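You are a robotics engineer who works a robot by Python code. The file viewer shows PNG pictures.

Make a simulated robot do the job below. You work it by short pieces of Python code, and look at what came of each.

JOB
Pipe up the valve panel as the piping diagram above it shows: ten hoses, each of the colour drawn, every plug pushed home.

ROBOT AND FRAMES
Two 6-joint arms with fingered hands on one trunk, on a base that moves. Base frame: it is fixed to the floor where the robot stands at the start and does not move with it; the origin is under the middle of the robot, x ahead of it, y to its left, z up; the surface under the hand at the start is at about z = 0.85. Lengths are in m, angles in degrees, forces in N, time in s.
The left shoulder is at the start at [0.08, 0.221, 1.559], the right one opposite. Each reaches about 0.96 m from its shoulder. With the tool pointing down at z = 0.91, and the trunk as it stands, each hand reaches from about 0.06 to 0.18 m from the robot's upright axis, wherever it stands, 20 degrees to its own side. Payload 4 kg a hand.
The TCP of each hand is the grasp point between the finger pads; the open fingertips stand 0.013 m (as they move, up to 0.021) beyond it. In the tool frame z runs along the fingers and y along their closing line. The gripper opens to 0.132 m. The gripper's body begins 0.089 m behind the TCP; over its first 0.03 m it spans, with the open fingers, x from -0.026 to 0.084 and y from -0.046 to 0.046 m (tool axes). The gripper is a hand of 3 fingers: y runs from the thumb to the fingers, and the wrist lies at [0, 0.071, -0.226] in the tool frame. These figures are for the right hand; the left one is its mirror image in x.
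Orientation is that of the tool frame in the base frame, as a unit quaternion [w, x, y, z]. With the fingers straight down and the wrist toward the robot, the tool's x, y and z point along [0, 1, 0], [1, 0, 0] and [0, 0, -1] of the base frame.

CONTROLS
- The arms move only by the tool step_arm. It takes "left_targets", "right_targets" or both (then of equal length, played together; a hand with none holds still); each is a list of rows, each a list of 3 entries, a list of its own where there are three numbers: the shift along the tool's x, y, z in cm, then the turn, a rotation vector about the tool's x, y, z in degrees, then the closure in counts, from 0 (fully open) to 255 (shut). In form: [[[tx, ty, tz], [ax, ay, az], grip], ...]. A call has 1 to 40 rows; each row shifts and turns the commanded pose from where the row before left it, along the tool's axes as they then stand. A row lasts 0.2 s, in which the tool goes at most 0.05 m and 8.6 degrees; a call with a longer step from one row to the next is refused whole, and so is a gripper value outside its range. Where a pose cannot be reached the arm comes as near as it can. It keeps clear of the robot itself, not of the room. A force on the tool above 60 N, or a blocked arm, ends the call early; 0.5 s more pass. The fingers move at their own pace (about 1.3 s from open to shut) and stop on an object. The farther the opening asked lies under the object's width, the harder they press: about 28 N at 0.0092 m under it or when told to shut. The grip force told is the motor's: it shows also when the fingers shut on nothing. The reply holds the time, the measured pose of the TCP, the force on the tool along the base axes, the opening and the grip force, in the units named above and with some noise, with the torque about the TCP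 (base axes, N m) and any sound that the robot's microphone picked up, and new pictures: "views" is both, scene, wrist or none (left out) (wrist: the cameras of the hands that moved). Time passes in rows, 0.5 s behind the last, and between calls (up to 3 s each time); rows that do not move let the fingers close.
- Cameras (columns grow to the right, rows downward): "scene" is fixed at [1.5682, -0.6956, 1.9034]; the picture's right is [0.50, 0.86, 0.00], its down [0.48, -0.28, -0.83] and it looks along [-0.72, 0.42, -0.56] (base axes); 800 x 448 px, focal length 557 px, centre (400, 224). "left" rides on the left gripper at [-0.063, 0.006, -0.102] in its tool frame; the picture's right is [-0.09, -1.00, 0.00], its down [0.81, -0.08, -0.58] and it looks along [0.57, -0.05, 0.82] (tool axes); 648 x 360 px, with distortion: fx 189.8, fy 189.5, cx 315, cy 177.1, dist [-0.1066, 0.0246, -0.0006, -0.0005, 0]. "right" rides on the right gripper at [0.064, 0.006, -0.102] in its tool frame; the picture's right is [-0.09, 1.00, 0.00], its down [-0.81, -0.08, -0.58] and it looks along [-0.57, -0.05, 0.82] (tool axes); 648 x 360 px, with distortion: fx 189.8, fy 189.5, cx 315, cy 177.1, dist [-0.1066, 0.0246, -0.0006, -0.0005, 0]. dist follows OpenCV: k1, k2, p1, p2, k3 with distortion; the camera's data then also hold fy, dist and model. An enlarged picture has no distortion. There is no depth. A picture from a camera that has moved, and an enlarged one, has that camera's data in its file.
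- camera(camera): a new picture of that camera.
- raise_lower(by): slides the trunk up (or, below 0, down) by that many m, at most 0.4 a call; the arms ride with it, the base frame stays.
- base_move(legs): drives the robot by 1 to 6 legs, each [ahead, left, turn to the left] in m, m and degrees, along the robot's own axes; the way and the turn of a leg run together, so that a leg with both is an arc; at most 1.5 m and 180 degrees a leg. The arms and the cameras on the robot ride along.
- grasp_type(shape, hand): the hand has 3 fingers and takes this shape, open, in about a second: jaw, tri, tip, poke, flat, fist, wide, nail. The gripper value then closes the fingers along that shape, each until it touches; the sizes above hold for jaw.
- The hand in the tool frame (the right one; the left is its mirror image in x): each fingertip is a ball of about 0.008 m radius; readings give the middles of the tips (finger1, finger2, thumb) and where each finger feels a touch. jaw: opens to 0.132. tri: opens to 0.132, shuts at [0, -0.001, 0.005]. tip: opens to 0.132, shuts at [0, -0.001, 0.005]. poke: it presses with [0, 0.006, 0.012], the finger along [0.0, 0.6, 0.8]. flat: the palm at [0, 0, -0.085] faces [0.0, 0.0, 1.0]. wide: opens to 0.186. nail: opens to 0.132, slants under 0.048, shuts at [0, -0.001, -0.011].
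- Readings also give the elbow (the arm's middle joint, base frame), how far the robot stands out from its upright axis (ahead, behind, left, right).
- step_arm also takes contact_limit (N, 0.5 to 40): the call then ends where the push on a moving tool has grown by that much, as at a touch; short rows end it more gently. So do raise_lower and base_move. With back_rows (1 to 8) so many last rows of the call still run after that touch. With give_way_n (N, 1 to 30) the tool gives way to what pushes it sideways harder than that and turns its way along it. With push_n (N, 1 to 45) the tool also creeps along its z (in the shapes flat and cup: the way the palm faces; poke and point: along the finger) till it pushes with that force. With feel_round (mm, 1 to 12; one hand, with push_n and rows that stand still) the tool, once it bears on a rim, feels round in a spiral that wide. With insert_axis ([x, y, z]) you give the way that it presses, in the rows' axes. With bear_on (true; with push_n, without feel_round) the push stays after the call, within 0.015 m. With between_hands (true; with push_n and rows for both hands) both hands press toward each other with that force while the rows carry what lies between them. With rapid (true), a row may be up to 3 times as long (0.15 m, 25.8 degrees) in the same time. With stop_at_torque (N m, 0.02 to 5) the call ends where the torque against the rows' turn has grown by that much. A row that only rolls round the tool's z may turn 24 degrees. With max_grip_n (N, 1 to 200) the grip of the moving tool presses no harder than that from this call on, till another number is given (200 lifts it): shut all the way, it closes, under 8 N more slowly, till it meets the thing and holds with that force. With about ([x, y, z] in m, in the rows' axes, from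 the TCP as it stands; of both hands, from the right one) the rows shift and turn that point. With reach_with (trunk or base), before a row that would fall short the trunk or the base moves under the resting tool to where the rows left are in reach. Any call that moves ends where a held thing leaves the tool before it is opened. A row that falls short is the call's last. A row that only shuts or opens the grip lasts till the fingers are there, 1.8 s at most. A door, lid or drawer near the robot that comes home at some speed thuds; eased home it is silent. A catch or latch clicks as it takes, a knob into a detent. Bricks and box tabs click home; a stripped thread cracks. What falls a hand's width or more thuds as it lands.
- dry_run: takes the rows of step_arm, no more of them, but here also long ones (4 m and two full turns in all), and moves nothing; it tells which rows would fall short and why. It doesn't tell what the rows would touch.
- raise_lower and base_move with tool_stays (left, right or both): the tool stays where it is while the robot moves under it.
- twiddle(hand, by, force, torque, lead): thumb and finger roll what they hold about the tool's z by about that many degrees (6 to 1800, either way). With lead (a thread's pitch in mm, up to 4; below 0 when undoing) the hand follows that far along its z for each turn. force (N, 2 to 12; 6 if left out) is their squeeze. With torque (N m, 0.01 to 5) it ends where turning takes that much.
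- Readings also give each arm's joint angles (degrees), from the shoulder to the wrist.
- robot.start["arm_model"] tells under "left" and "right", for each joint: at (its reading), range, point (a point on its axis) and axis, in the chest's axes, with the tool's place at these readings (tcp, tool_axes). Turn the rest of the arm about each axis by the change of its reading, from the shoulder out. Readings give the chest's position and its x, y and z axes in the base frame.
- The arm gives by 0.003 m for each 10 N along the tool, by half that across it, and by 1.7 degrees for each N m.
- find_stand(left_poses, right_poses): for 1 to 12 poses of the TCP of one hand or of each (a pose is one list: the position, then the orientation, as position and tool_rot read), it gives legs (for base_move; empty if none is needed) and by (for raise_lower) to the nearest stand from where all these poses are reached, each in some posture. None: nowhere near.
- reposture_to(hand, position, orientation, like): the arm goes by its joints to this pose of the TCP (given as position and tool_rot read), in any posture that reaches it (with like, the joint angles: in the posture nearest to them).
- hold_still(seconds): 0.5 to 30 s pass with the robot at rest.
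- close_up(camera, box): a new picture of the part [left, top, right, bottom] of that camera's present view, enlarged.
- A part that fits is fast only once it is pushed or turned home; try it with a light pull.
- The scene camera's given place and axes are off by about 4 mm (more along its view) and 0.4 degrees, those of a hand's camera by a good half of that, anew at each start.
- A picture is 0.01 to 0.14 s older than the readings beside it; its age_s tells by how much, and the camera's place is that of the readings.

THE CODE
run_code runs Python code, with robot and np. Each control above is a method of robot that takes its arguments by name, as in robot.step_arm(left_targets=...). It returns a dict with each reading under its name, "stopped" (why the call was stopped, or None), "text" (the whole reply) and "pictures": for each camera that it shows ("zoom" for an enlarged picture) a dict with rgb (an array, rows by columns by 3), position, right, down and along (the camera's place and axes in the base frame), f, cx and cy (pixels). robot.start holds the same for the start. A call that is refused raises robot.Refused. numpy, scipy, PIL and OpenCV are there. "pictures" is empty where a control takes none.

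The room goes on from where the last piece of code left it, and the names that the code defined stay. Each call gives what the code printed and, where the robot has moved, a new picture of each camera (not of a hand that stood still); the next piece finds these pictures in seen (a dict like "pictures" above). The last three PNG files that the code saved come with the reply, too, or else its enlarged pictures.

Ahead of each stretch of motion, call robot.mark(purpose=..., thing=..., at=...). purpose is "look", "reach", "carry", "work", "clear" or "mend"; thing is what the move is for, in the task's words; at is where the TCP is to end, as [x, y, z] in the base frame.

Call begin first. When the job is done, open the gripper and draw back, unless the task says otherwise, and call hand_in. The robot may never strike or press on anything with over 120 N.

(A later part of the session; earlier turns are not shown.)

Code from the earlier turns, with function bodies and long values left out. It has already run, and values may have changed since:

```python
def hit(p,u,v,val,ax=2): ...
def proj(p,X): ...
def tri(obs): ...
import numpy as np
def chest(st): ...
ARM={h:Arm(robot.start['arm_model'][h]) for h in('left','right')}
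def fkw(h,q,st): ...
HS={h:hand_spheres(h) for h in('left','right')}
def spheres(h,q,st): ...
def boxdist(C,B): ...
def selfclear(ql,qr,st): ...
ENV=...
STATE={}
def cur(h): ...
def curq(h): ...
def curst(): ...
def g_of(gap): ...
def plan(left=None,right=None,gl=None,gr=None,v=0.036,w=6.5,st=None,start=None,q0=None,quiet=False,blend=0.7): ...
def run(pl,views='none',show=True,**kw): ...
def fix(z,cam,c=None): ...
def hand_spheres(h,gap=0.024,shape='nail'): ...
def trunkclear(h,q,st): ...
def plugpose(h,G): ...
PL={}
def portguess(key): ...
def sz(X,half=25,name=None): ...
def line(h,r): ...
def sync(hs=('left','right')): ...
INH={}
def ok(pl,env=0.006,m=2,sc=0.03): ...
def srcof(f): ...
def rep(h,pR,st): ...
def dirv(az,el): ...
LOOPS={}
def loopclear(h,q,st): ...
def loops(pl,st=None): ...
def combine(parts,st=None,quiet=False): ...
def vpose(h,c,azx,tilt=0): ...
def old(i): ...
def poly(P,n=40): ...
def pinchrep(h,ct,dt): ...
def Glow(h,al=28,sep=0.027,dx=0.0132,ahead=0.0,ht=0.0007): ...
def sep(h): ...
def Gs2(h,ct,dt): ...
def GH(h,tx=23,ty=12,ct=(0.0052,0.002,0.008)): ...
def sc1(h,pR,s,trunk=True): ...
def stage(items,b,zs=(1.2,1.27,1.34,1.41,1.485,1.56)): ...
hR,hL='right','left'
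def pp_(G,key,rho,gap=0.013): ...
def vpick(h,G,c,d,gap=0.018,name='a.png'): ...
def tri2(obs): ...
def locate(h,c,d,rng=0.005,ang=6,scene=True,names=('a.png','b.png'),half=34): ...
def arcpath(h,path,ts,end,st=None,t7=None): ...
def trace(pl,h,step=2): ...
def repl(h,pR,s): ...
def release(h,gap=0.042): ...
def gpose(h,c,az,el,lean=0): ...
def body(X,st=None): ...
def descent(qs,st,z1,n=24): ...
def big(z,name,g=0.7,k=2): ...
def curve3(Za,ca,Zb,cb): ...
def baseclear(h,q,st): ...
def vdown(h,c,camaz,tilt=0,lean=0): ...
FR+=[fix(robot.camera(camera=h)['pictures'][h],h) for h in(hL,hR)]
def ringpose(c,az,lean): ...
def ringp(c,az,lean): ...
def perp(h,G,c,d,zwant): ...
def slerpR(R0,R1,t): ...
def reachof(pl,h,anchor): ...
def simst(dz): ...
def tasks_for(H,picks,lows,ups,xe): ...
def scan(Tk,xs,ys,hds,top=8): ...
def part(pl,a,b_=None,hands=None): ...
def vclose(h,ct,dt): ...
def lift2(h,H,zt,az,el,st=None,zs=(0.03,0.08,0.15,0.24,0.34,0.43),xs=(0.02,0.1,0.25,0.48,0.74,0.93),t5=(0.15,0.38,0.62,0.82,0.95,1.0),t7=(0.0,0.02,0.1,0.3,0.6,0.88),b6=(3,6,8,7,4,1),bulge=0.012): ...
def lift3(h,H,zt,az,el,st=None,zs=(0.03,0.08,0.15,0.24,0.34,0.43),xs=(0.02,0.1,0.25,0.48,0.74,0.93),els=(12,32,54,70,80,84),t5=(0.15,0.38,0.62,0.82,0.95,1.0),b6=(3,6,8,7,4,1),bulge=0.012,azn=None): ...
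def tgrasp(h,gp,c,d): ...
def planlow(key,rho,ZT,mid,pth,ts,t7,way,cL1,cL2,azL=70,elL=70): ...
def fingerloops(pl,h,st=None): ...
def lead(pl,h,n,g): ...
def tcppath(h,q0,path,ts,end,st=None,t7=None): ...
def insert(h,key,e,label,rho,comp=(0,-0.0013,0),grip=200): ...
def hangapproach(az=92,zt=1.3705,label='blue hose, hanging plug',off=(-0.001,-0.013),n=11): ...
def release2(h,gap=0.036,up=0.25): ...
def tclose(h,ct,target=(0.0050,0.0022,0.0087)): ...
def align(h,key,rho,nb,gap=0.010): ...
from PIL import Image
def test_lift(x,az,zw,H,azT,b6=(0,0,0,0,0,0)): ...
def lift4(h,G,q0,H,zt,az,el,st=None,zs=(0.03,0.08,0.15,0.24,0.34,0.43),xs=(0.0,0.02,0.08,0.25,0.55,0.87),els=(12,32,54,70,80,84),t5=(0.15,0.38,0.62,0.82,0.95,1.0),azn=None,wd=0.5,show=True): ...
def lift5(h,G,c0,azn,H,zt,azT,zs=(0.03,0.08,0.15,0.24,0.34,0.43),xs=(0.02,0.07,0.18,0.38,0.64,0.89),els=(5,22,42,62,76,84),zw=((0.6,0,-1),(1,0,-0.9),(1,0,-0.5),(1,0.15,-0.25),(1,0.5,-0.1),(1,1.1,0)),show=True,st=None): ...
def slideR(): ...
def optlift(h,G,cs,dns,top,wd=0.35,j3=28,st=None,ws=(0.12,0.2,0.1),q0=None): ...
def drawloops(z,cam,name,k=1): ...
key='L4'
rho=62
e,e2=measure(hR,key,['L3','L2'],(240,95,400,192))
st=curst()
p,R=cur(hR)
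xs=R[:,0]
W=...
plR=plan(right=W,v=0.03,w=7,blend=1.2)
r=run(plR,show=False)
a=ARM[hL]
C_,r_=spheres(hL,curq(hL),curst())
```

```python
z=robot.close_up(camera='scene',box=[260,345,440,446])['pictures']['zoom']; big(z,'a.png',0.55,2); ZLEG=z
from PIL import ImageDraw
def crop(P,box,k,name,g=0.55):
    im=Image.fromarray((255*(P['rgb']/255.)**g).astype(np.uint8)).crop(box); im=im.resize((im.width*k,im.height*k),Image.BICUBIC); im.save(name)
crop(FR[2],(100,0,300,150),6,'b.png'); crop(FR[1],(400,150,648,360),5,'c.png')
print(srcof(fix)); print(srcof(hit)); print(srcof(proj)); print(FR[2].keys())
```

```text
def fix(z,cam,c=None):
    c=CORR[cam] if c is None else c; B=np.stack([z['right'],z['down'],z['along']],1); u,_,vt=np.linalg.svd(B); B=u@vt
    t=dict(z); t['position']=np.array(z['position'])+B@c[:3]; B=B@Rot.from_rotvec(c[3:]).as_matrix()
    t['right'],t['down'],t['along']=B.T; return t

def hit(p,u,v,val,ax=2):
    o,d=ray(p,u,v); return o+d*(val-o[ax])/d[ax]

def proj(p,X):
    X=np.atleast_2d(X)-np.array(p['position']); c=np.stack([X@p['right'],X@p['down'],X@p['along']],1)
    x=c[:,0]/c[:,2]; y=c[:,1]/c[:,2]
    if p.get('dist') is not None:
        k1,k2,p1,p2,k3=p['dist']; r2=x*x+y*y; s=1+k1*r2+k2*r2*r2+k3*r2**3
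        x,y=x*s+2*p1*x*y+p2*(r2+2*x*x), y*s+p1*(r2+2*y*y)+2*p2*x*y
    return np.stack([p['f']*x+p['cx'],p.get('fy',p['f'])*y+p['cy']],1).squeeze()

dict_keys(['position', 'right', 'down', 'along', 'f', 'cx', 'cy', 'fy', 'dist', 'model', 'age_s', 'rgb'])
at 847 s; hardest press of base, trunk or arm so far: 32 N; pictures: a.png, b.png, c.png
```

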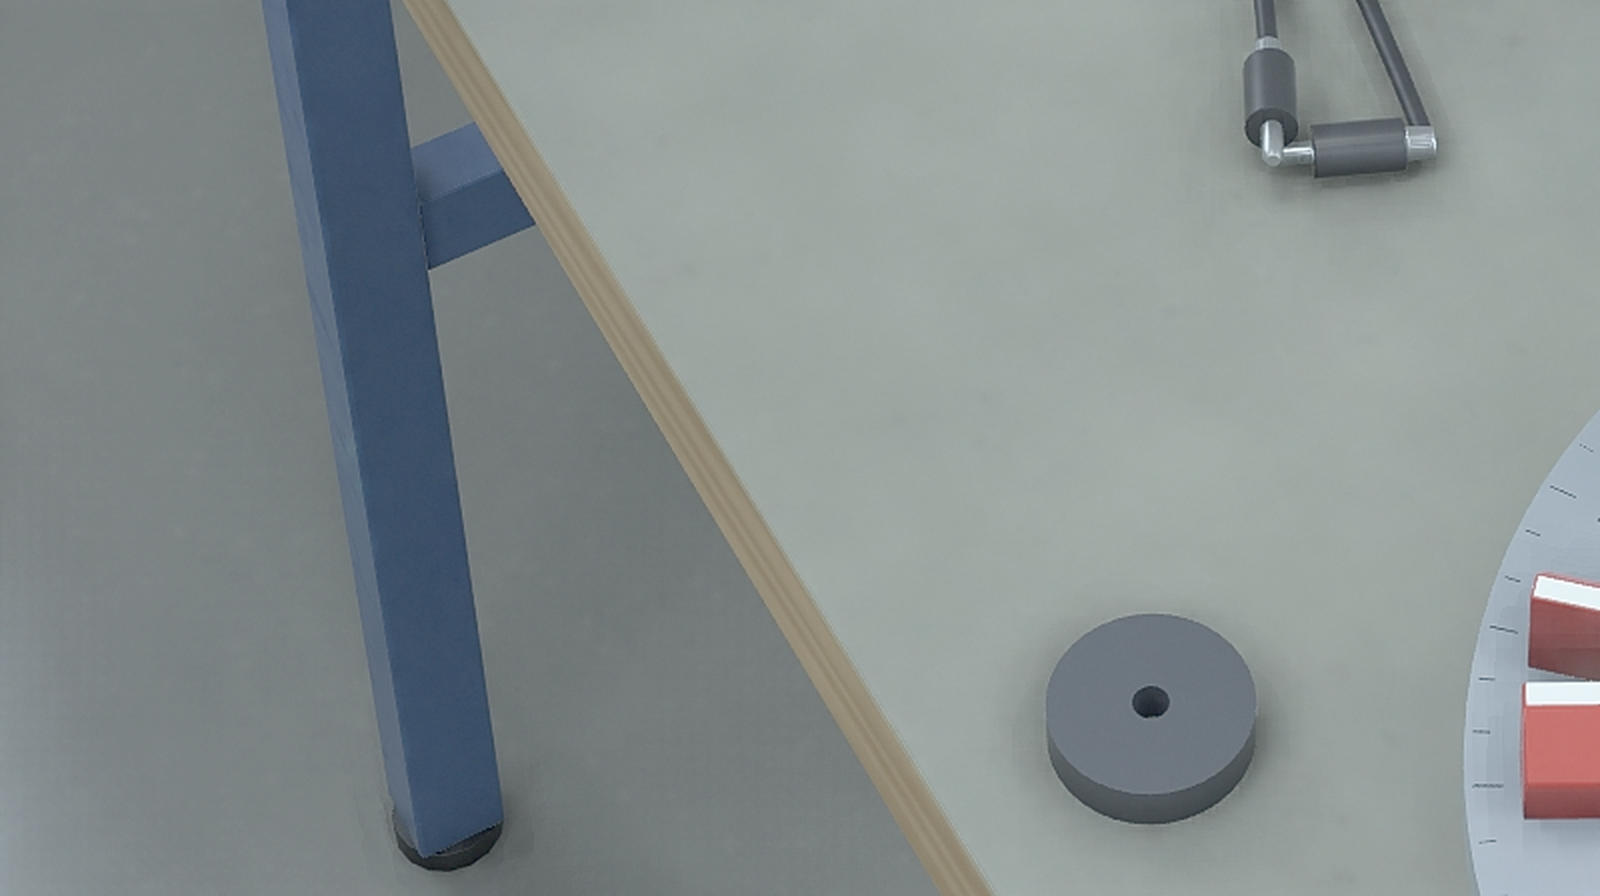

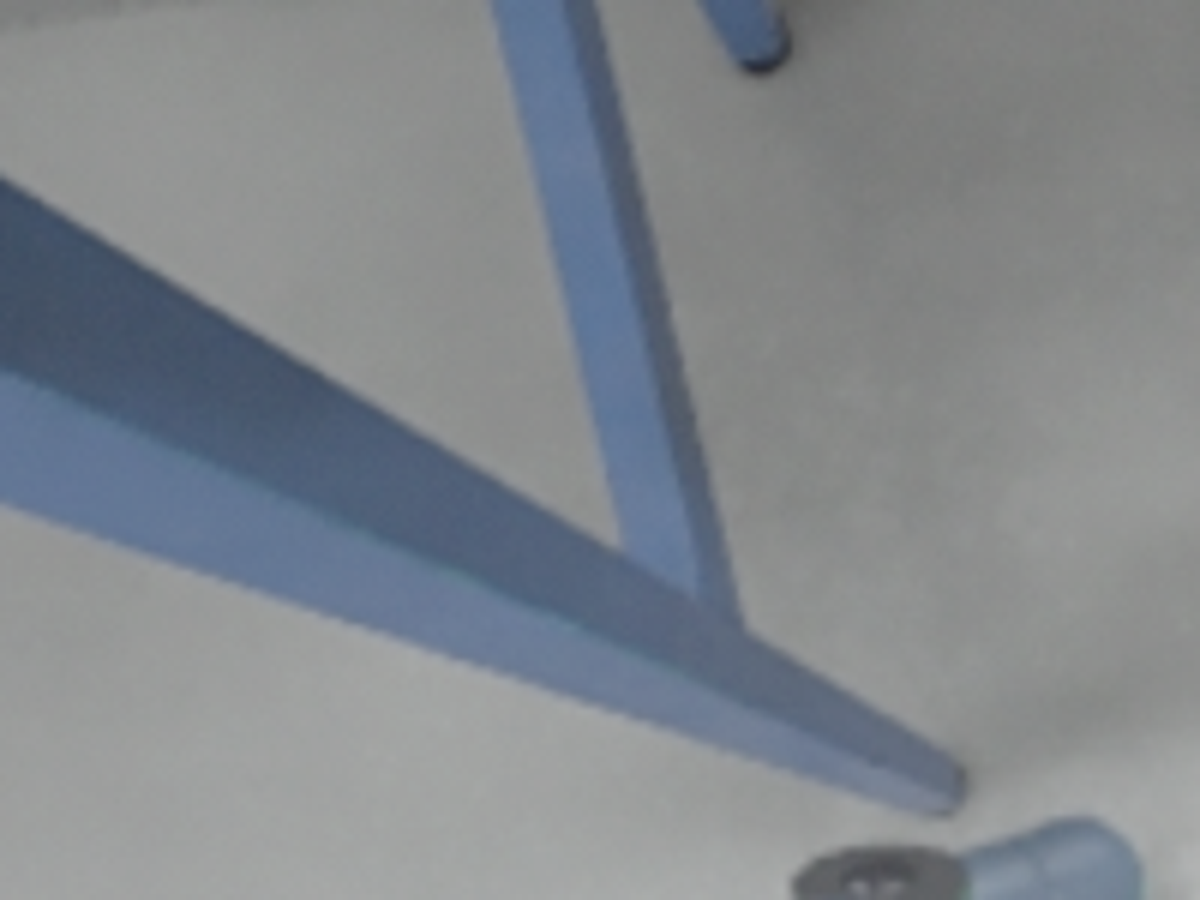

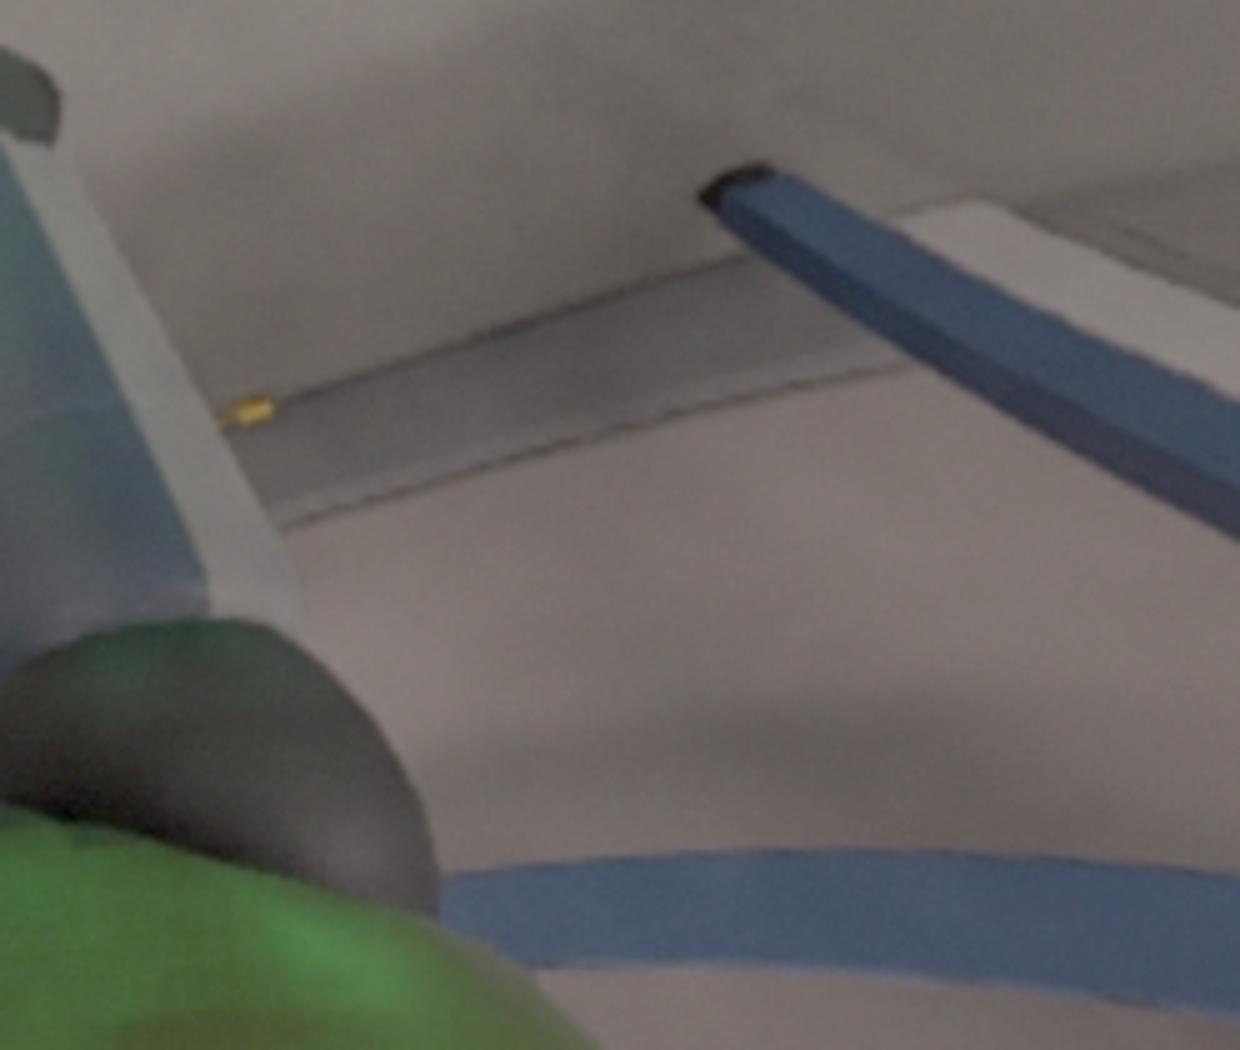

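```python
zf=fix(ZLEG,'scene')
for n_,(u,v) in dict(frontright=(424,856),backright=(502,822),frontleft=(394,800)).items(): print(n_,hit(zf,u/2,v/2,0.012,2).round(3))
xr=hit(zf,502/2,822/2,0.012,2)[0]
for x_ in(xr-0.004,): 
    print('bar top right',hit(zf,424/2,203/2,x_,0).round(3),'bottom right',hit(zf,430/2,270/2,x_,0).round(3)); zt_=hit(zf,424/2,203/2,x_,0)[2]; print('top left',hit(zf,412/2,150/2,zt_,2).round(3),hit(zf,477/2,121/2,zt_,2).round(3))
F2=fix(FR[2],hL); F1=fix(FR[1],hR); F0=fix(FR[0],hL)
print('FR2 bar',[hit(F2,100+u/6,v/6,zt_,2).round(3) for u,v in((495,5),(568,5),(622,545),(695,580))])
print('back-left foot FR2',hit(F2,100+762/6,55/6,0.005,2).round(3),'FR1',hit(F1,400+735/5,150+185/5,0.005,2).round(3), tri([(F2,100+762/6,50/6),(F1,400+737/5,150+187/5)]))
print('skirting foot',[hit(F1,400+u/5,150+v/5,0.0,2).round(3) for u,v in((300,402),(730,262),(900,218),(975,200))])
print('skirting top',[hit(F1,400+u/5,150+v/5,0.372,1).round(3) for u,v in((290,528),(890,368))])
print('plug',hit(F1,400+255/5,150+409/5,0.0075,2).round(3))
print('back bar',[hit(F1,400+u/5,150+v/5,0.24,1).round(3) for u,v in((450,875),(850,850),(1230,875),(540,968),(1230,1012))])
# base outline
stF=None
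print('base',[hit(F0,u/2,v/2,0.257,2).round(3) for u,v in((505,440),(560,325),(700,288),(860,258),(930,280),(965,350),(972,570))])
print('base2',[hit(F2,u/2,v/2,0.257,2).round(3) for u,v in((553,390),(580,318),(670,292),(760,279),(805,295),(828,380),(590,530),(640,562))],[hit(F2,u/2,v/2,0.257,2).round(3) for u,v in((637,478),(765,452),(603,360),(765,327))])
```

```text
frontright [ 0.254 -0.34   0.012]
backright [ 0.255 -0.304  0.012]
frontleft [ 0.221 -0.341  0.012]
bar top right [ 0.251 -0.299  0.399] bottom right [ 0.251 -0.301  0.361]
top left [ 0.223 -0.293  0.399] [ 0.222 -0.264  0.399]
FR2 bar [array([ 0.225, -0.039,  0.399]), array([ 0.254, -0.046,  0.399]), array([ 0.223, -0.263,  0.399]), array([ 0.249, -0.285,  0.399])]
back-left foot FR2 [0.241 0.241 0.005] FR1 [0.227 0.243 0.005] (array([0.2416, 0.2293, 0.018 ]), [0.004779193820030544, 0.004779193820030675])
skirting foot [array([0.544, 0.371, 0.   ]), array([0.199, 0.366, 0.   ]), array([0.096, 0.368, 0.   ]), array([0.058, 0.367, 0.   ])]
skirting top [array([0.607, 0.372, 0.103]), array([0.192, 0.372, 0.102])]
plug [0.587 0.341 0.008]
back bar [array([0.651, 0.24 , 0.361]), array([0.485, 0.24 , 0.362]), array([0.39 , 0.24 , 0.363]), array([0.637, 0.24 , 0.401]), array([0.434, 0.24 , 0.401])]
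base [array([ 0.307, -0.568,  0.257]), array([ 0.383, -0.478,  0.257]), array([ 0.511, -0.474,  0.257]), array([ 0.668, -0.48 ,  0.257]), array([ 0.74 , -0.516,  0.257]), array([ 0.772, -0.594,  0.257]), array([ 0.761, -0.853,  0.257])]
base2 [array([ 0.306, -0.58 ,  0.257]), array([ 0.378, -0.476,  0.257]), array([ 0.53 , -0.468,  0.257]), array([ 0.682, -0.48 ,  0.257]), array([ 0.754, -0.523,  0.257]), array([ 0.771, -0.678,  0.257]), array([ 0.303, -0.84 ,  0.257]), array([ 0.374, -0.926,  0.257])] [array([ 0.406, -0.764,  0.257]), array([ 0.635, -0.777,  0.257]), array([ 0.398, -0.551,  0.257]), array([ 0.674, -0.56 ,  0.257])]
at 847 s; hardest press of base, trunk or arm so far: 32 N; pictures: none, as the robot has not moved
```

```python
st=curst(); c0,d0,_=plugpose(hL,INH[hL]); print({k:(np.round(v[0],3).tolist(),np.round(v[1],2).tolist()) for k,v in PL.items()})
LOOPS['L4']=poly([(0.489,-0.005,0.934),(0.486,-0.06,0.933),(0.465,-0.16,0.95),(0.46,-0.21,1.02),(0.47,-0.225,1.13),c0-0.02*d0],60)
cE=np.array([0.53,-0.447,0.828]); eL=perp(hL,INH[hL],cE,dirv(272,-38),(1,0.5,-0.7))[:2]; print(rep(hL,eL,st))
WL=optlift(hL,INH[hL],[(0.475,-0.275,1.21),(0.472,-0.345,1.12),(0.478,-0.405,1.015),(0.50,-0.44,0.91)],[dirv(270,e_) for e_ in(70,48,22,-8)],eL,wd=0.2)
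plL=plan(left=WL,gl=255,v=0.032,w=8,blend=1.2); qLs2=plL['QQ'][hL][6::3]+[plL['QQ'][hL][-1]]; reachof(plL,hL,portguess('L4')-[0,0.035,0])
for qW in([28,-5,130,-10,-100,-90],[28,-5,125,-20,-95,-60],[25,-5,120,-25,-90,-30],[22,-5,120,-30,-90,0]):
    qW=np.array(qW,float); wr=fkw(hR,qW,st)[:2]; print(wr[0].round(3),wr[1][:,2].round(2),rep(hR,wr,st),round(min(selfclear(q,qW,st) for q in qLs2),3),loopclear(hR,qW,st)[0])
```

```text
{'b1a': ([0.247, -0.345, 0.858], [-1.0, -0.04, 0.0]), 'b2a': ([0.291, -0.277, 0.858], [-1.0, 0.01, 0.0]), 'b3a': ([0.252, -0.241, 0.858], [-1.0, -0.03, 0.0]), 'k1a': ([0.288, -0.203, 0.858], [-1.0, 0.03, 0.0]), 'k2a': ([0.288, -0.152, 0.858], [-1.0, -0.01, 0.0]), 'k3a': ([0.312, -0.089, 0.858], [-0.95, 0.31, 0.0]), 'y1a': ([0.297, -0.002, 0.858], [-0.99, 0.11, 0.0]), 'b1b': ([0.825, -0.322, 0.858], [1.0, -0.07, 0.0]), 'b2b': ([0.777, -0.33, 0.858], [0.97, -0.25, 0.0]), 'b3b': ([0.739, -0.236, 0.858], [1.0, 0.0, 0.0]), 'k1b': ([0.774, -0.205, 0.858], [1.0, 0.0, 0.0]), 'k2b': ([0.78, -0.149, 0.858], [1.0, 0.01, 0.0]), 'k3b': ([0.79, -0.118, 0.858], [1.0, 0.0, 0.0]), 'y1b': ([0.781, -0.058, 0.858], [0.99, -0.11, 0.0]), 'y2a': ([0.851, -0.279, 0.857], [0.14, -0.99, 0.0]), 'y3a': ([0.591, 0.339, 0.007], [-1.0, 0.0, 0.0])}
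[-51, -17, 101, -16, -53, -44] m46/J2 env 0.051 table tr 0.07
[ 0.475 -0.275  1.21 ] [ 0.32 -0.09  0.94] off 23 [-19.   3. 124.  69. -82.  33.]
[ 0.472 -0.345  1.12 ] [ 0.55 -0.41  0.72] off 35 [-21. -13. 125.  58. -79.  -0.]
[ 0.478 -0.405  1.015] [ 0.69 -0.7   0.18] off 43 [-27. -21. 124.  33. -73. -28.]
[ 0.5  -0.44  0.91] [ 0.38 -0.85 -0.35] off 26 [-40. -21. 115.   6. -64. -43.]
left 22 rows {'margin': (21.5, 6, 'J2'), 'env': (0.051, 20, 15, 'table'), 'trunk': 0.043, 'jump': 10} end [-51. -17. 101. -16. -53. -44.]
arm-arm (-0.067, 12)
from anchor [358, 353, 348, 344, 341, 340, 340, 342, 344, 346, 351, 355, 359, 363, 367, 372, 377, 383, 388, 395, 401, 403]
[ 0.733 -0.275  1.021] [-0.37  0.51 -0.78] [28, -5, 130, -10, -100, -90] m15/J4 env 0.158 table tr 0.06 0.167 0.07
[ 0.801 -0.24   1.012] [-0.04  0.73 -0.68] [28, -5, 125, -20, -95, -60] m20/J4 env 0.109 wheel1 tr 0.06 0.167 0.07
[ 0.834 -0.212  1.011] [ 0.24  0.82 -0.52] [25, -5, 120, -25, -90, -30] m24/J4 env 0.087 wheel1 tr 0.06 0.166 0.07
[ 0.866 -0.216  1.041] [ 0.54  0.77 -0.33] [22, -5, 120, -30, -90, 0] m24/J4 env 0.102 wheel1 tr 0.06 0.166 0.089
at 847 s; hardest press of base, trunk or arm so far: 32 N; pictures: none, as the robot has not moved
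```

```python
WL=optlift(hL,INH[hL],[(0.475,-0.275,1.21),(0.472,-0.345,1.12),(0.478,-0.405,1.015),(0.50,-0.44,0.91)],[dirv(270,e_) for e_ in(70,48,22,-8)],eL,wd=0.33)
plL=plan(left=WL,gl=255,v=0.032,w=8,blend=1.2)
qW=np.array([28,-7,128,-20,-95,-50.]); wr=fkw(hR,qW,st)[:2]; print(wr[0],rep(hR,wr,st)); q0=curq(hR)
WR=tcppath(hR,q0,[(0.425,-0.285,0.97),(0.505,-0.315,0.965),(0.60,-0.315,0.965),(0.71,-0.29,0.985)],(0.1,0.3,0.55,0.8),wr)
plR=plan(right=WR,gr=g_of(0.036),v=0.04,w=8.3,blend=1.2); loops(plR); print([int(1e3*trunkclear(hR,q,st)) for q in plR['QQ'][hR]])
for dl in(7,9,11): pl=combine({hR:(plR,0),hL:(plL,dl)})
```

```text
[ 0.475 -0.275  1.21 ] [ 0.22 -0.2   0.96] off 14 [-15.   4. 117.  80. -86.  21.]
[ 0.472 -0.345  1.12 ] [ 0.29 -0.58  0.76] off 17 [-14.  -8. 113.  77. -87. -19.]
[ 0.478 -0.405  1.015] [ 0.47 -0.84  0.27] off 28 [-17. -15. 114.  50. -83. -48.]
[ 0.5  -0.44  0.91] [ 0.26 -0.91 -0.31] off 18 [-34. -18. 113.  13. -70. -56.]
left 22 rows {'margin': (27.0, 8, 'J4'), 'env': (0.05, 19, 15, 'table'), 'trunk': 0.039, 'jump': 13} end [-51. -17. 101. -16. -53. -44.]
arm-arm (-0.07, 12)
[ 0.8088 -0.2445  1.0282] [28, -7, 128, -20, -95, -50] m18/J2 env 0.121 wheel1 tr 0.05
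right 17 rows {'margin': (16.6, 13, 'J2'), 'env': (0.051, 3, 17, 'table'), 'trunk': 0.001, 'jump': 13} end [ 28.  -7. 128. -20. -95. -50.]
arm-arm (0.09, 0)
right loops (0.044, 'L4', 0, 35) row 0 [44, 52, 64, 76, 83, 90, 95, 103, 106, 101, 92, 75, 61, 55, 65, 80, 82]
[52, 49, 57, 71, 77, 76, 77, 76, 74, 69, 47, 23, 6, 0, 18, 42, 52]
29 rows, arm-arm (0.09, 0)
31 rows, arm-arm (0.09, 0)
33 rows, arm-arm (0.09, 0)
at 847 s; hardest press of base, trunk or arm so far: 32 N; pictures: none, as the robot has not moved
```

```python
WR=tcppath(hR,q0,[(0.425,-0.285,0.97),(0.505,-0.315,0.965),(0.60,-0.305,0.965),(0.71,-0.275,0.98)],(0.1,0.3,0.55,0.8),wr)
plR=plan(right=WR,gr=g_of(0.036),v=0.04,w=8.3,blend=1.2); loops(plR)
pl=combine({hR:(plR,0),hL:(plL,7)}); ok(pl); t_=robot.dry_run(right_targets=pl['rows'][hR],left_targets=pl['rows'][hL])['text']; print(t_[:60]); assert t_.startswith('every row')
robot.mark(purpose='carry',thing='yellow hose, second plug to the front edge until its upper port is next',at=eL[0].tolist())
r=run(pl,show=False); line(hL,r); line(hR,r); sync()
z=sz((0.52,-0.25,0.9),70,'b.png')
```

```text
right 16 rows {'margin': (18.1, 13, 'J2'), 'env': (0.051, 3, 17, 'table'), 'trunk': 0.005, 'jump': 14} end [ 28.  -7. 128. -20. -95. -50.]
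arm-arm (0.09, 0)
right loops (0.044, 'L4', 0, 35) row 0 [44, 52, 66, 77, 85, 90, 95, 98, 98, 85, 71, 50, 44, 59, 79, 82]
29 rows, arm-arm (0.09, 0)
every row is in reach
left fingertips at the last pose, as n
left t 854.1 F [-0.9, 0.3, 0.1] M [0.01, -0.04, 0.01] gap 0.011 grip 10.2 tips [[-0.012, 0.0125, 0.0052], [0.0119, 0.0122, 0.0039], [0.0002, -0.0135, 0.0043]] touch [[-0.0121, 0.0068, 0.006], [0.0107, 0.0059, 0.0043], [0.0003, -0.0076, 0.0044]]  []
right t 854.1 F [-0.3, 1.1, -0.8] M [0.0, 0.0, 0.0] gap 0.0364 grip 0.1 tips [[0.012, 0.0259, 0.0049], [-0.0125, 0.0253, 0.0051], [0.0007, -0.0268, 0.0042]] touch None  []
at 854 s; hardest press of base, trunk or arm so far: 32 N; pictures: scene, right, left, b.png
```

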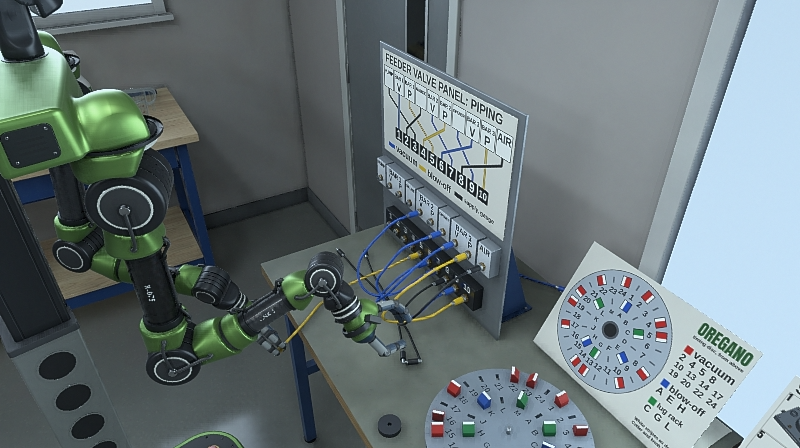

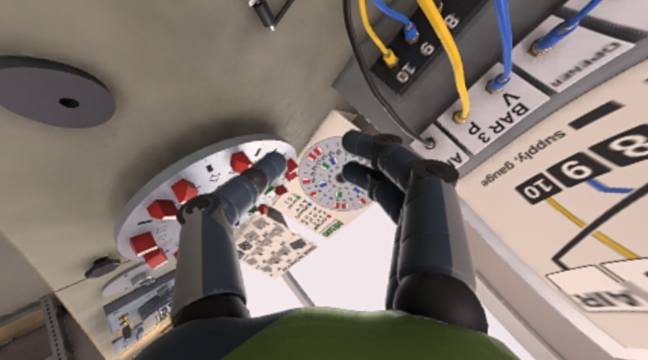

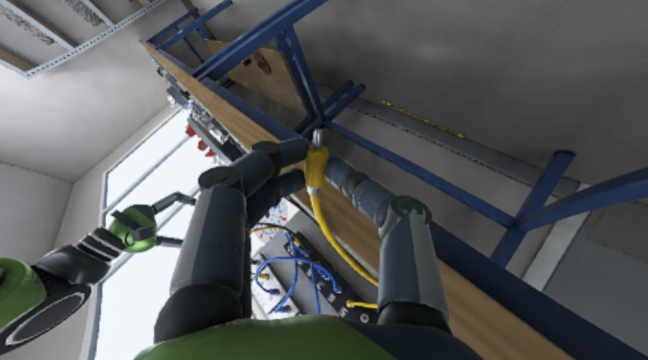

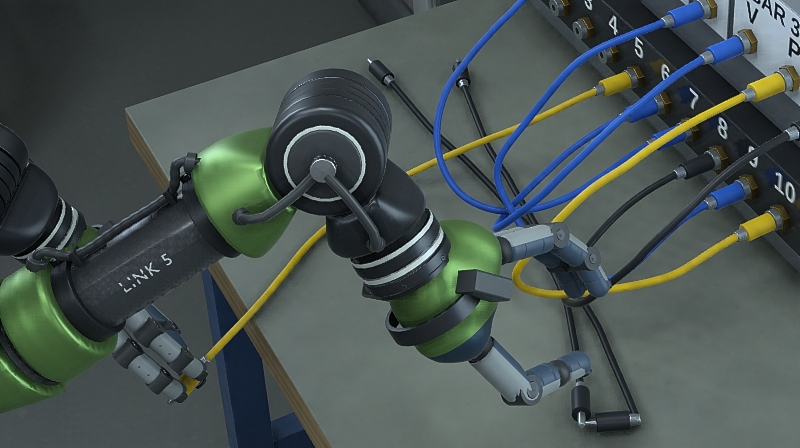

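```python
ZA=robot.close_up(camera=hL,box=[372,72,482,152])['pictures']['zoom']; big(ZA,'a.png',0.5,2)
ZB=robot.close_up(camera=hL,box=[440,120,648,290])['pictures']['zoom']; big(ZB,'b.png',0.55,2)
PU=robot.camera(camera=hL)['pictures'][hL]; big(PU,'c.png',0.55,2); print(ZA['position'],ZA['rgb'].shape,ZB['rgb'].shape)
```

```text
[ 0.4539 -0.5419  0.8548] (359, 648, 3) (359, 648, 3)
at 854 s; hardest press of base, trunk or arm so far: 32 N; pictures: a.png, b.png, c.png
```

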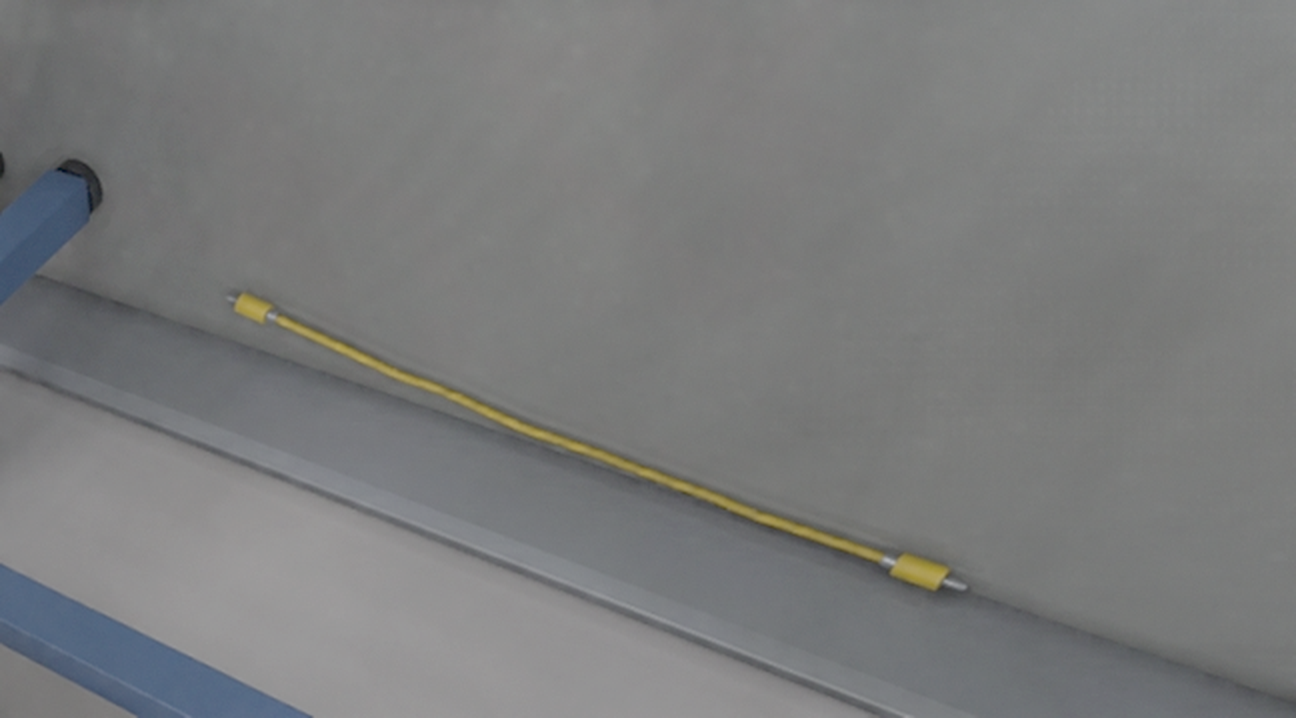

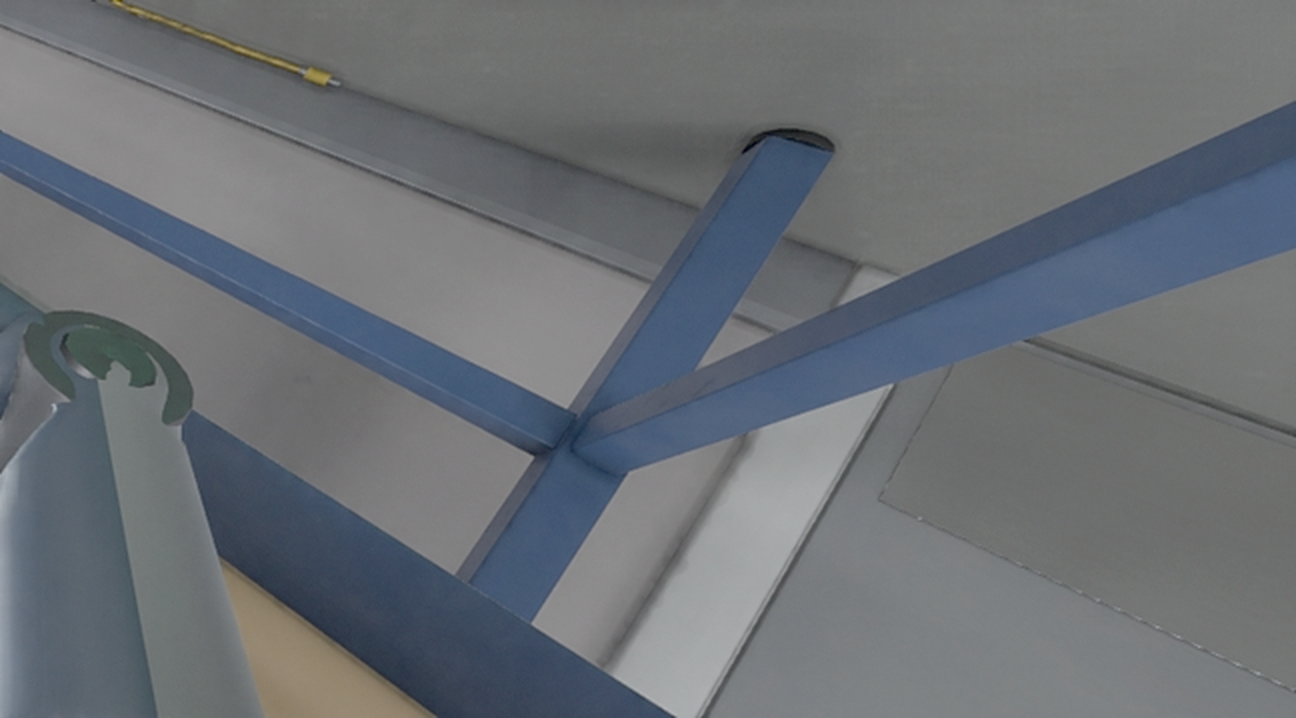

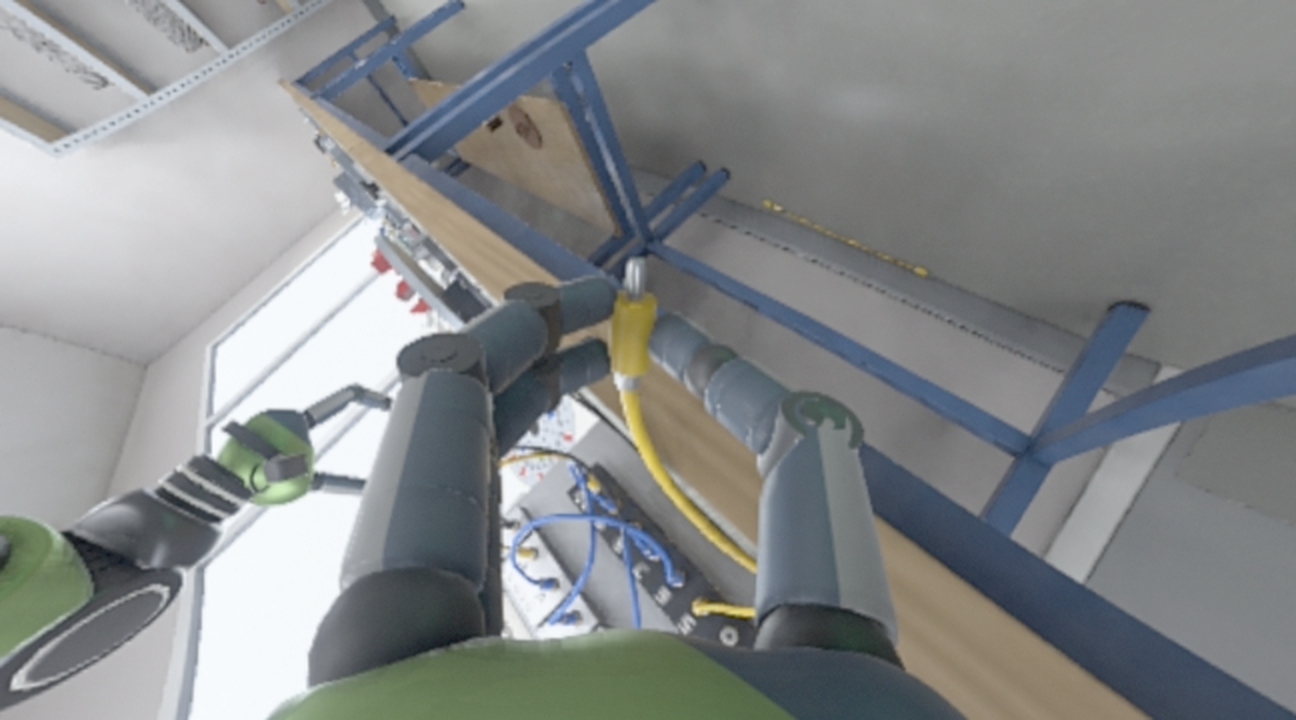

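```python
za=fix(ZA,hL); zb=fix(ZB,hL)
print('near plug',hit(za,920/2,572/2,0.0075,2).round(4),'tip',hit(za,966/2,587/2,0.0075,2).round(4),'far',hit(za,253/2,308/2,0.0075,2).round(4))
print('hose',[hit(za,u/2,v/2,0.003,2)[:2].round(3).tolist() for u,v in((860,551),(765,519),(650,473),(520,427),(400,376))])
print('skirting foot',[hit(za,u/2,v/2,0.0,2)[:2].round(3).tolist() for u,v in((45,277),(300,363),(1010,608),(1290,703))])
ys_=hit(za,1010/2,608/2,0,2)[1]
print('skirt top front',hit(za,600/2,578/2,ys_,1).round(3),hit(za,912/2,716/2,ys_,1).round(3)); zt_=hit(za,600/2,578/2,ys_,1)[2]; print('wall',hit(za,600/2,600/2,zt_,2).round(3))
for n_,(u,v) in dict(frontright=(766,137),frontleft=(833,153),backright=(741,153)).items(): print(n_,hit(zb,u/2,v/2,0.012,2).round(3))
yf=hit(zb,766/2,137/2,0.012,2)[1]; xr=hit(zb,766/2,137/2,0.012,2)[0]
print('left bar at leg',[hit(zb,u/2,v/2,yf,1).round(3) for u,v in((593,420),(573,449),(624,475))])
print('back bar at leg',[hit(zb,u/2,v/2,xr,0).round(3) for u,v in((575,414),(552,447),(538,456))])
print('front apron lower edge',[hit(zb,u/2,v/2,-0.338,1).round(3) for u,v in((200,413),(670,716))],'top lower edge',[hit(zb,u/2,v/2,-0.385,1).round(3) for u,v in((225,562),(432,716))])
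print('door frame',[hit(zb,u/2,v/2,0,2).round(3) for u,v in((860,263),(897,274),(1040,340),(1290,432))])
print(tri([(za,920/2,572/2),(F1,400+255/5,150+409/5)]))
```

```text
near plug [0.5924 0.3414 0.0075] tip [0.567  0.341  0.0075] far [1.0778 0.3044 0.0075]
hose [[0.628, 0.346], [0.686, 0.346], [0.763, 0.34], [0.856, 0.338], [0.952, 0.328]]
skirting foot [[1.301, 0.351], [1.04, 0.35], [0.543, 0.353], [0.405, 0.353]]
skirt top front [0.744 0.353 0.088] [0.546 0.353 0.101]
wall [0.741 0.374 0.088]
frontright [0.252 0.232 0.012]
frontleft [0.213 0.229 0.012]
backright [0.253 0.258 0.012]
left bar at leg [array([0.244, 0.232, 0.36 ]), array([0.245, 0.232, 0.392]), array([0.214, 0.232, 0.392])]
back bar at leg [array([0.252, 0.246, 0.353]), array([0.252, 0.248, 0.391]), array([0.252, 0.263, 0.396])]
front apron lower edge [array([ 0.456, -0.338,  0.771]), array([ 0.369, -0.338,  0.772])] top lower edge [array([ 0.439, -0.385,  0.812]), array([ 0.407, -0.385,  0.812])]
door frame [array([0.123, 0.353, 0.   ]), array([0.101, 0.351, 0.   ]), array([0.008, 0.37 , 0.   ]), array([-0.115,  0.375,  0.   ])]
(array([0.5902, 0.3349, 0.012 ]), [0.0018496489812205696, 0.0018496489812206208])
at 854 s; hardest press of base, trunk or arm so far: 32 N; pictures: none, as the robot has not moved
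```

```python
def drawarm(z,hs,name,k=2):
    zf=fix(z,'scene'); im=Image.fromarray((255*(z['rgb']/255.)**0.6).astype(np.uint8)).resize((z['rgb'].shape[1]*k,z['rgb'].shape[0]*k),Image.LANCZOS); D=ImageDraw.Draw(im)
    for h in hs:
        C,r_=spheres(h,curq(h),curst())
        for i,(c,rr) in enumerate(zip(C,r_)):
            u,v=proj(zf,c)*k; p_=rr*zf['f']*k/((c-zf['position'])@zf['along']); D.ellipse([u-p_,v-p_,u+p_,v+p_],outline='red'); 
            if i>19: D.text((u,v),str(i),fill='yellow')
    im.save(name)
HS[hR]=hand_spheres(hR,0.036,'jaw')
z=robot.close_up(camera='scene',box=[20,180,420,404])['pictures']['zoom']; drawarm(z,(hR,),'a.png')
z=robot.close_up(camera='scene',box=[0,40,400,264])['pictures']['zoom']; drawarm(z,(hR,),'b.png')
st=curst(); q=curq(hR); out=fkw(hR,q,st); print([np.shape(o) for o in out]); print(np.round(out[2],3)); C,r_=spheres(hR,q,st); print(np.c_[C,r_][28:].round(3))
```

```text
[(3,), (3, 3), (6, 3), (6, 3)]
[[ 0.664 -0.68   1.544]
 [ 0.664 -0.68   1.441]
 [ 0.66  -0.692  1.064]
 [ 0.695 -0.584  1.089]
 [ 0.755 -0.395  1.21 ]
 [ 0.786 -0.375  1.151]]
[[ 0.765 -0.401  1.213  0.045]
 [ 0.745 -0.39   1.206  0.045]
 [ 0.743 -0.433  1.186  0.046]
 [ 0.731 -0.471  1.161  0.036]
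 [ 0.719 -0.509  1.137  0.036]
 [ 0.707 -0.546  1.113  0.036]
 [ 0.695 -0.584  1.089  0.048]
 [ 0.677 -0.638  1.076  0.052]
 [ 0.674 -0.697  1.064  0.06 ]
 [ 0.646 -0.687  1.064  0.06 ]
 [ 0.663 -0.682  1.365  0.05 ]
 [ 0.662 -0.685  1.29   0.05 ]
 [ 0.662 -0.687  1.215  0.05 ]
 [ 0.661 -0.69   1.139  0.05 ]
 [ 0.664 -0.68   1.441  0.07 ]]
at 854 s; hardest press of base, trunk or arm so far: 32 N; pictures: a.png, b.png
```

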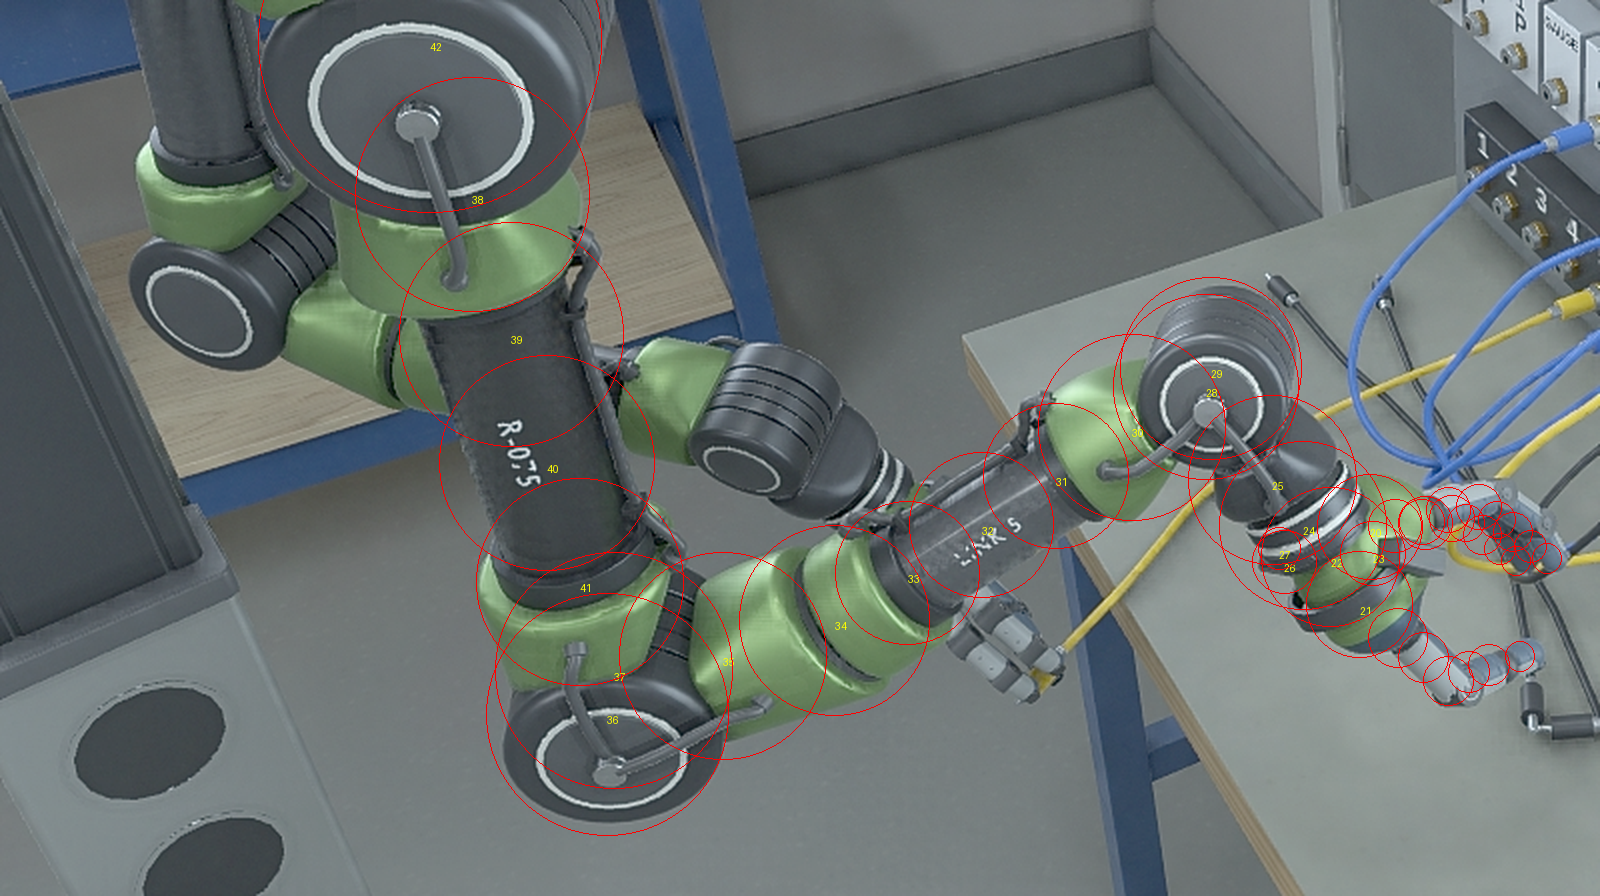

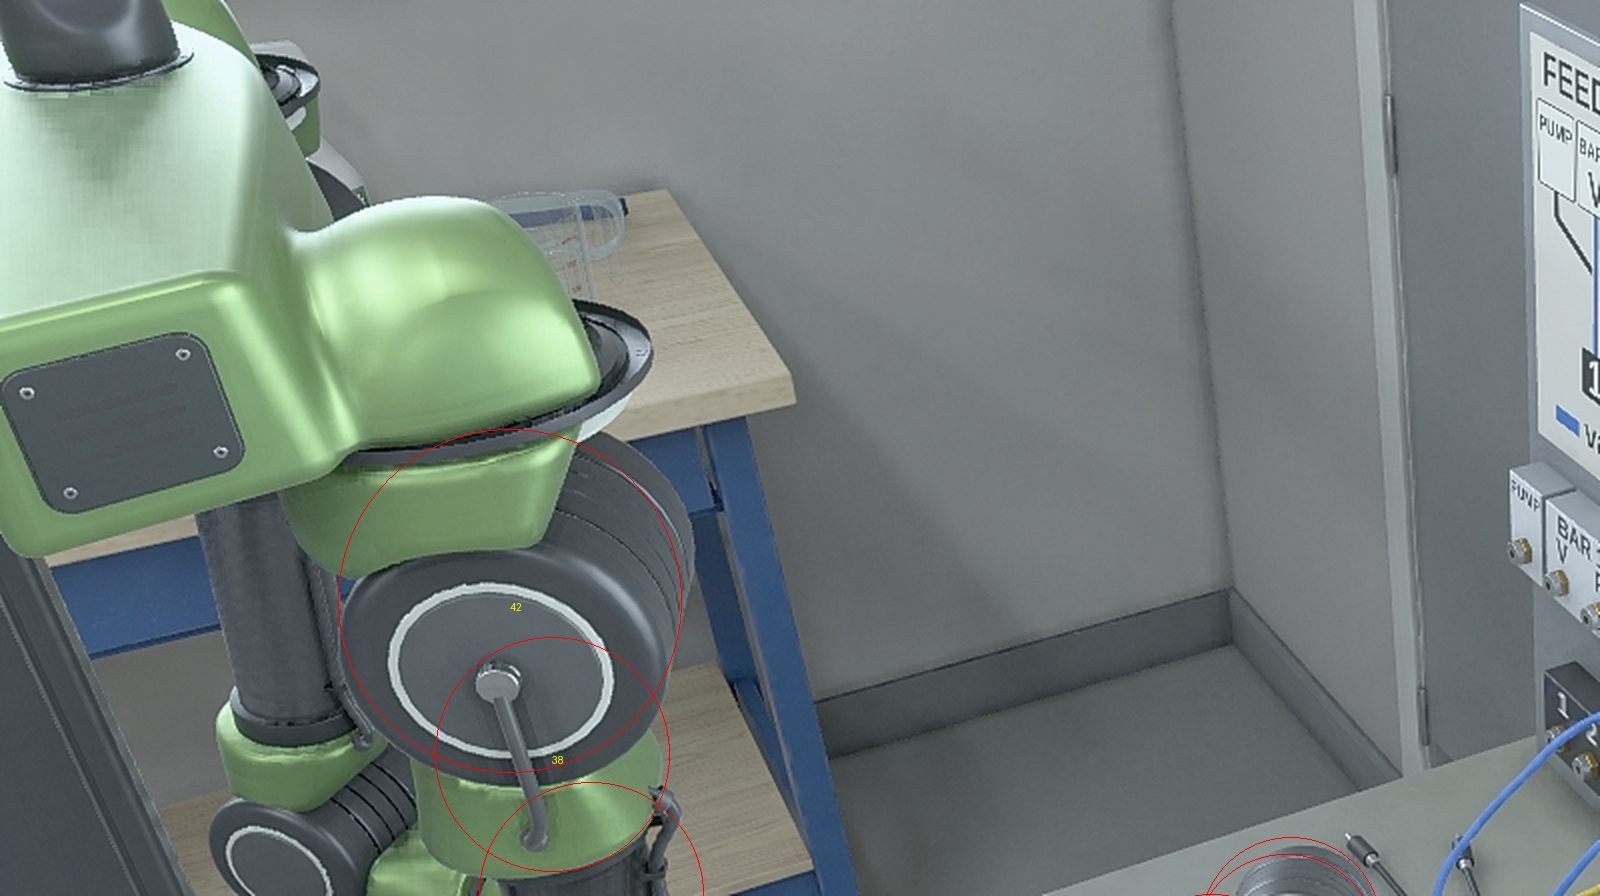

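```python
ENV['table']=[0.18,1.6,-0.385,0.31,0.812,0.85]; ENV['apron']=[0.215,1.55,-0.342,0.268,0.768,0.815]; ENV['leg1']=[0.217,0.257,-0.343,-0.301,0,0.8]
UND=dict(leg2=[0.214,0.255,0.226,0.266,0,0.8],barL=[0.216,0.252,-0.305,0.23,0.356,0.40],barB=[0.25,1.25,0.230,0.263,0.353,0.40],skirt=[0.1,2.5,0.352,0.4,0,0.1],frame=[0.03,0.125,0.35,0.4,0,2.1])
ENV.update(UND); ENV['wall'][2]=0.373
BX=np.array([ENV[k] for k in('table','apron','leg1','leg2','barL','barB','skirt','frame','wall')]); BXN=['table','apron','leg1','leg2','barL','barB','skirt','frame','wall']
print(np.round(hand_spheres(hL,0.132,'jaw')[0] if isinstance(hand_spheres(hL,0.132,'jaw'),tuple) else hand_spheres(hL,0.132,'jaw'),3))
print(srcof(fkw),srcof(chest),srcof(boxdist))
```

```text
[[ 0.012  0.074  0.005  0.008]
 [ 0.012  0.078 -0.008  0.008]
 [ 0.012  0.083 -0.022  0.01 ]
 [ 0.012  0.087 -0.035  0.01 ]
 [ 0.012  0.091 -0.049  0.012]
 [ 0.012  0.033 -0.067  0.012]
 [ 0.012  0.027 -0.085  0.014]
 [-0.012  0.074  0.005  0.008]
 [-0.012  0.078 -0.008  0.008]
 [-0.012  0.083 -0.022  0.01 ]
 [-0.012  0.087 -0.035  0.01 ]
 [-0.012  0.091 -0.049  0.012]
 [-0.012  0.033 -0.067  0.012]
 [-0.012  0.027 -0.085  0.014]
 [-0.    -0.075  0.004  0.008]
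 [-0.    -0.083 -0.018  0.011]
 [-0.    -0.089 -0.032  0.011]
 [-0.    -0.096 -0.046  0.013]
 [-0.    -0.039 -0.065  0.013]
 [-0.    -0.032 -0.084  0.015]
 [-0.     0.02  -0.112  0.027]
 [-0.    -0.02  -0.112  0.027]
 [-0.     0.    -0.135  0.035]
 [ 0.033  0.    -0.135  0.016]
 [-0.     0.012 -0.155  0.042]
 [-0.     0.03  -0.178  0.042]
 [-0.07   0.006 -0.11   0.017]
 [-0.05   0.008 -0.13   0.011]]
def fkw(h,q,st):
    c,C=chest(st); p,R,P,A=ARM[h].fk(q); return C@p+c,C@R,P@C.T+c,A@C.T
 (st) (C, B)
at 854 s; hardest press of base, trunk or arm so far: 32 N; pictures: none, as the robot has not moved
```

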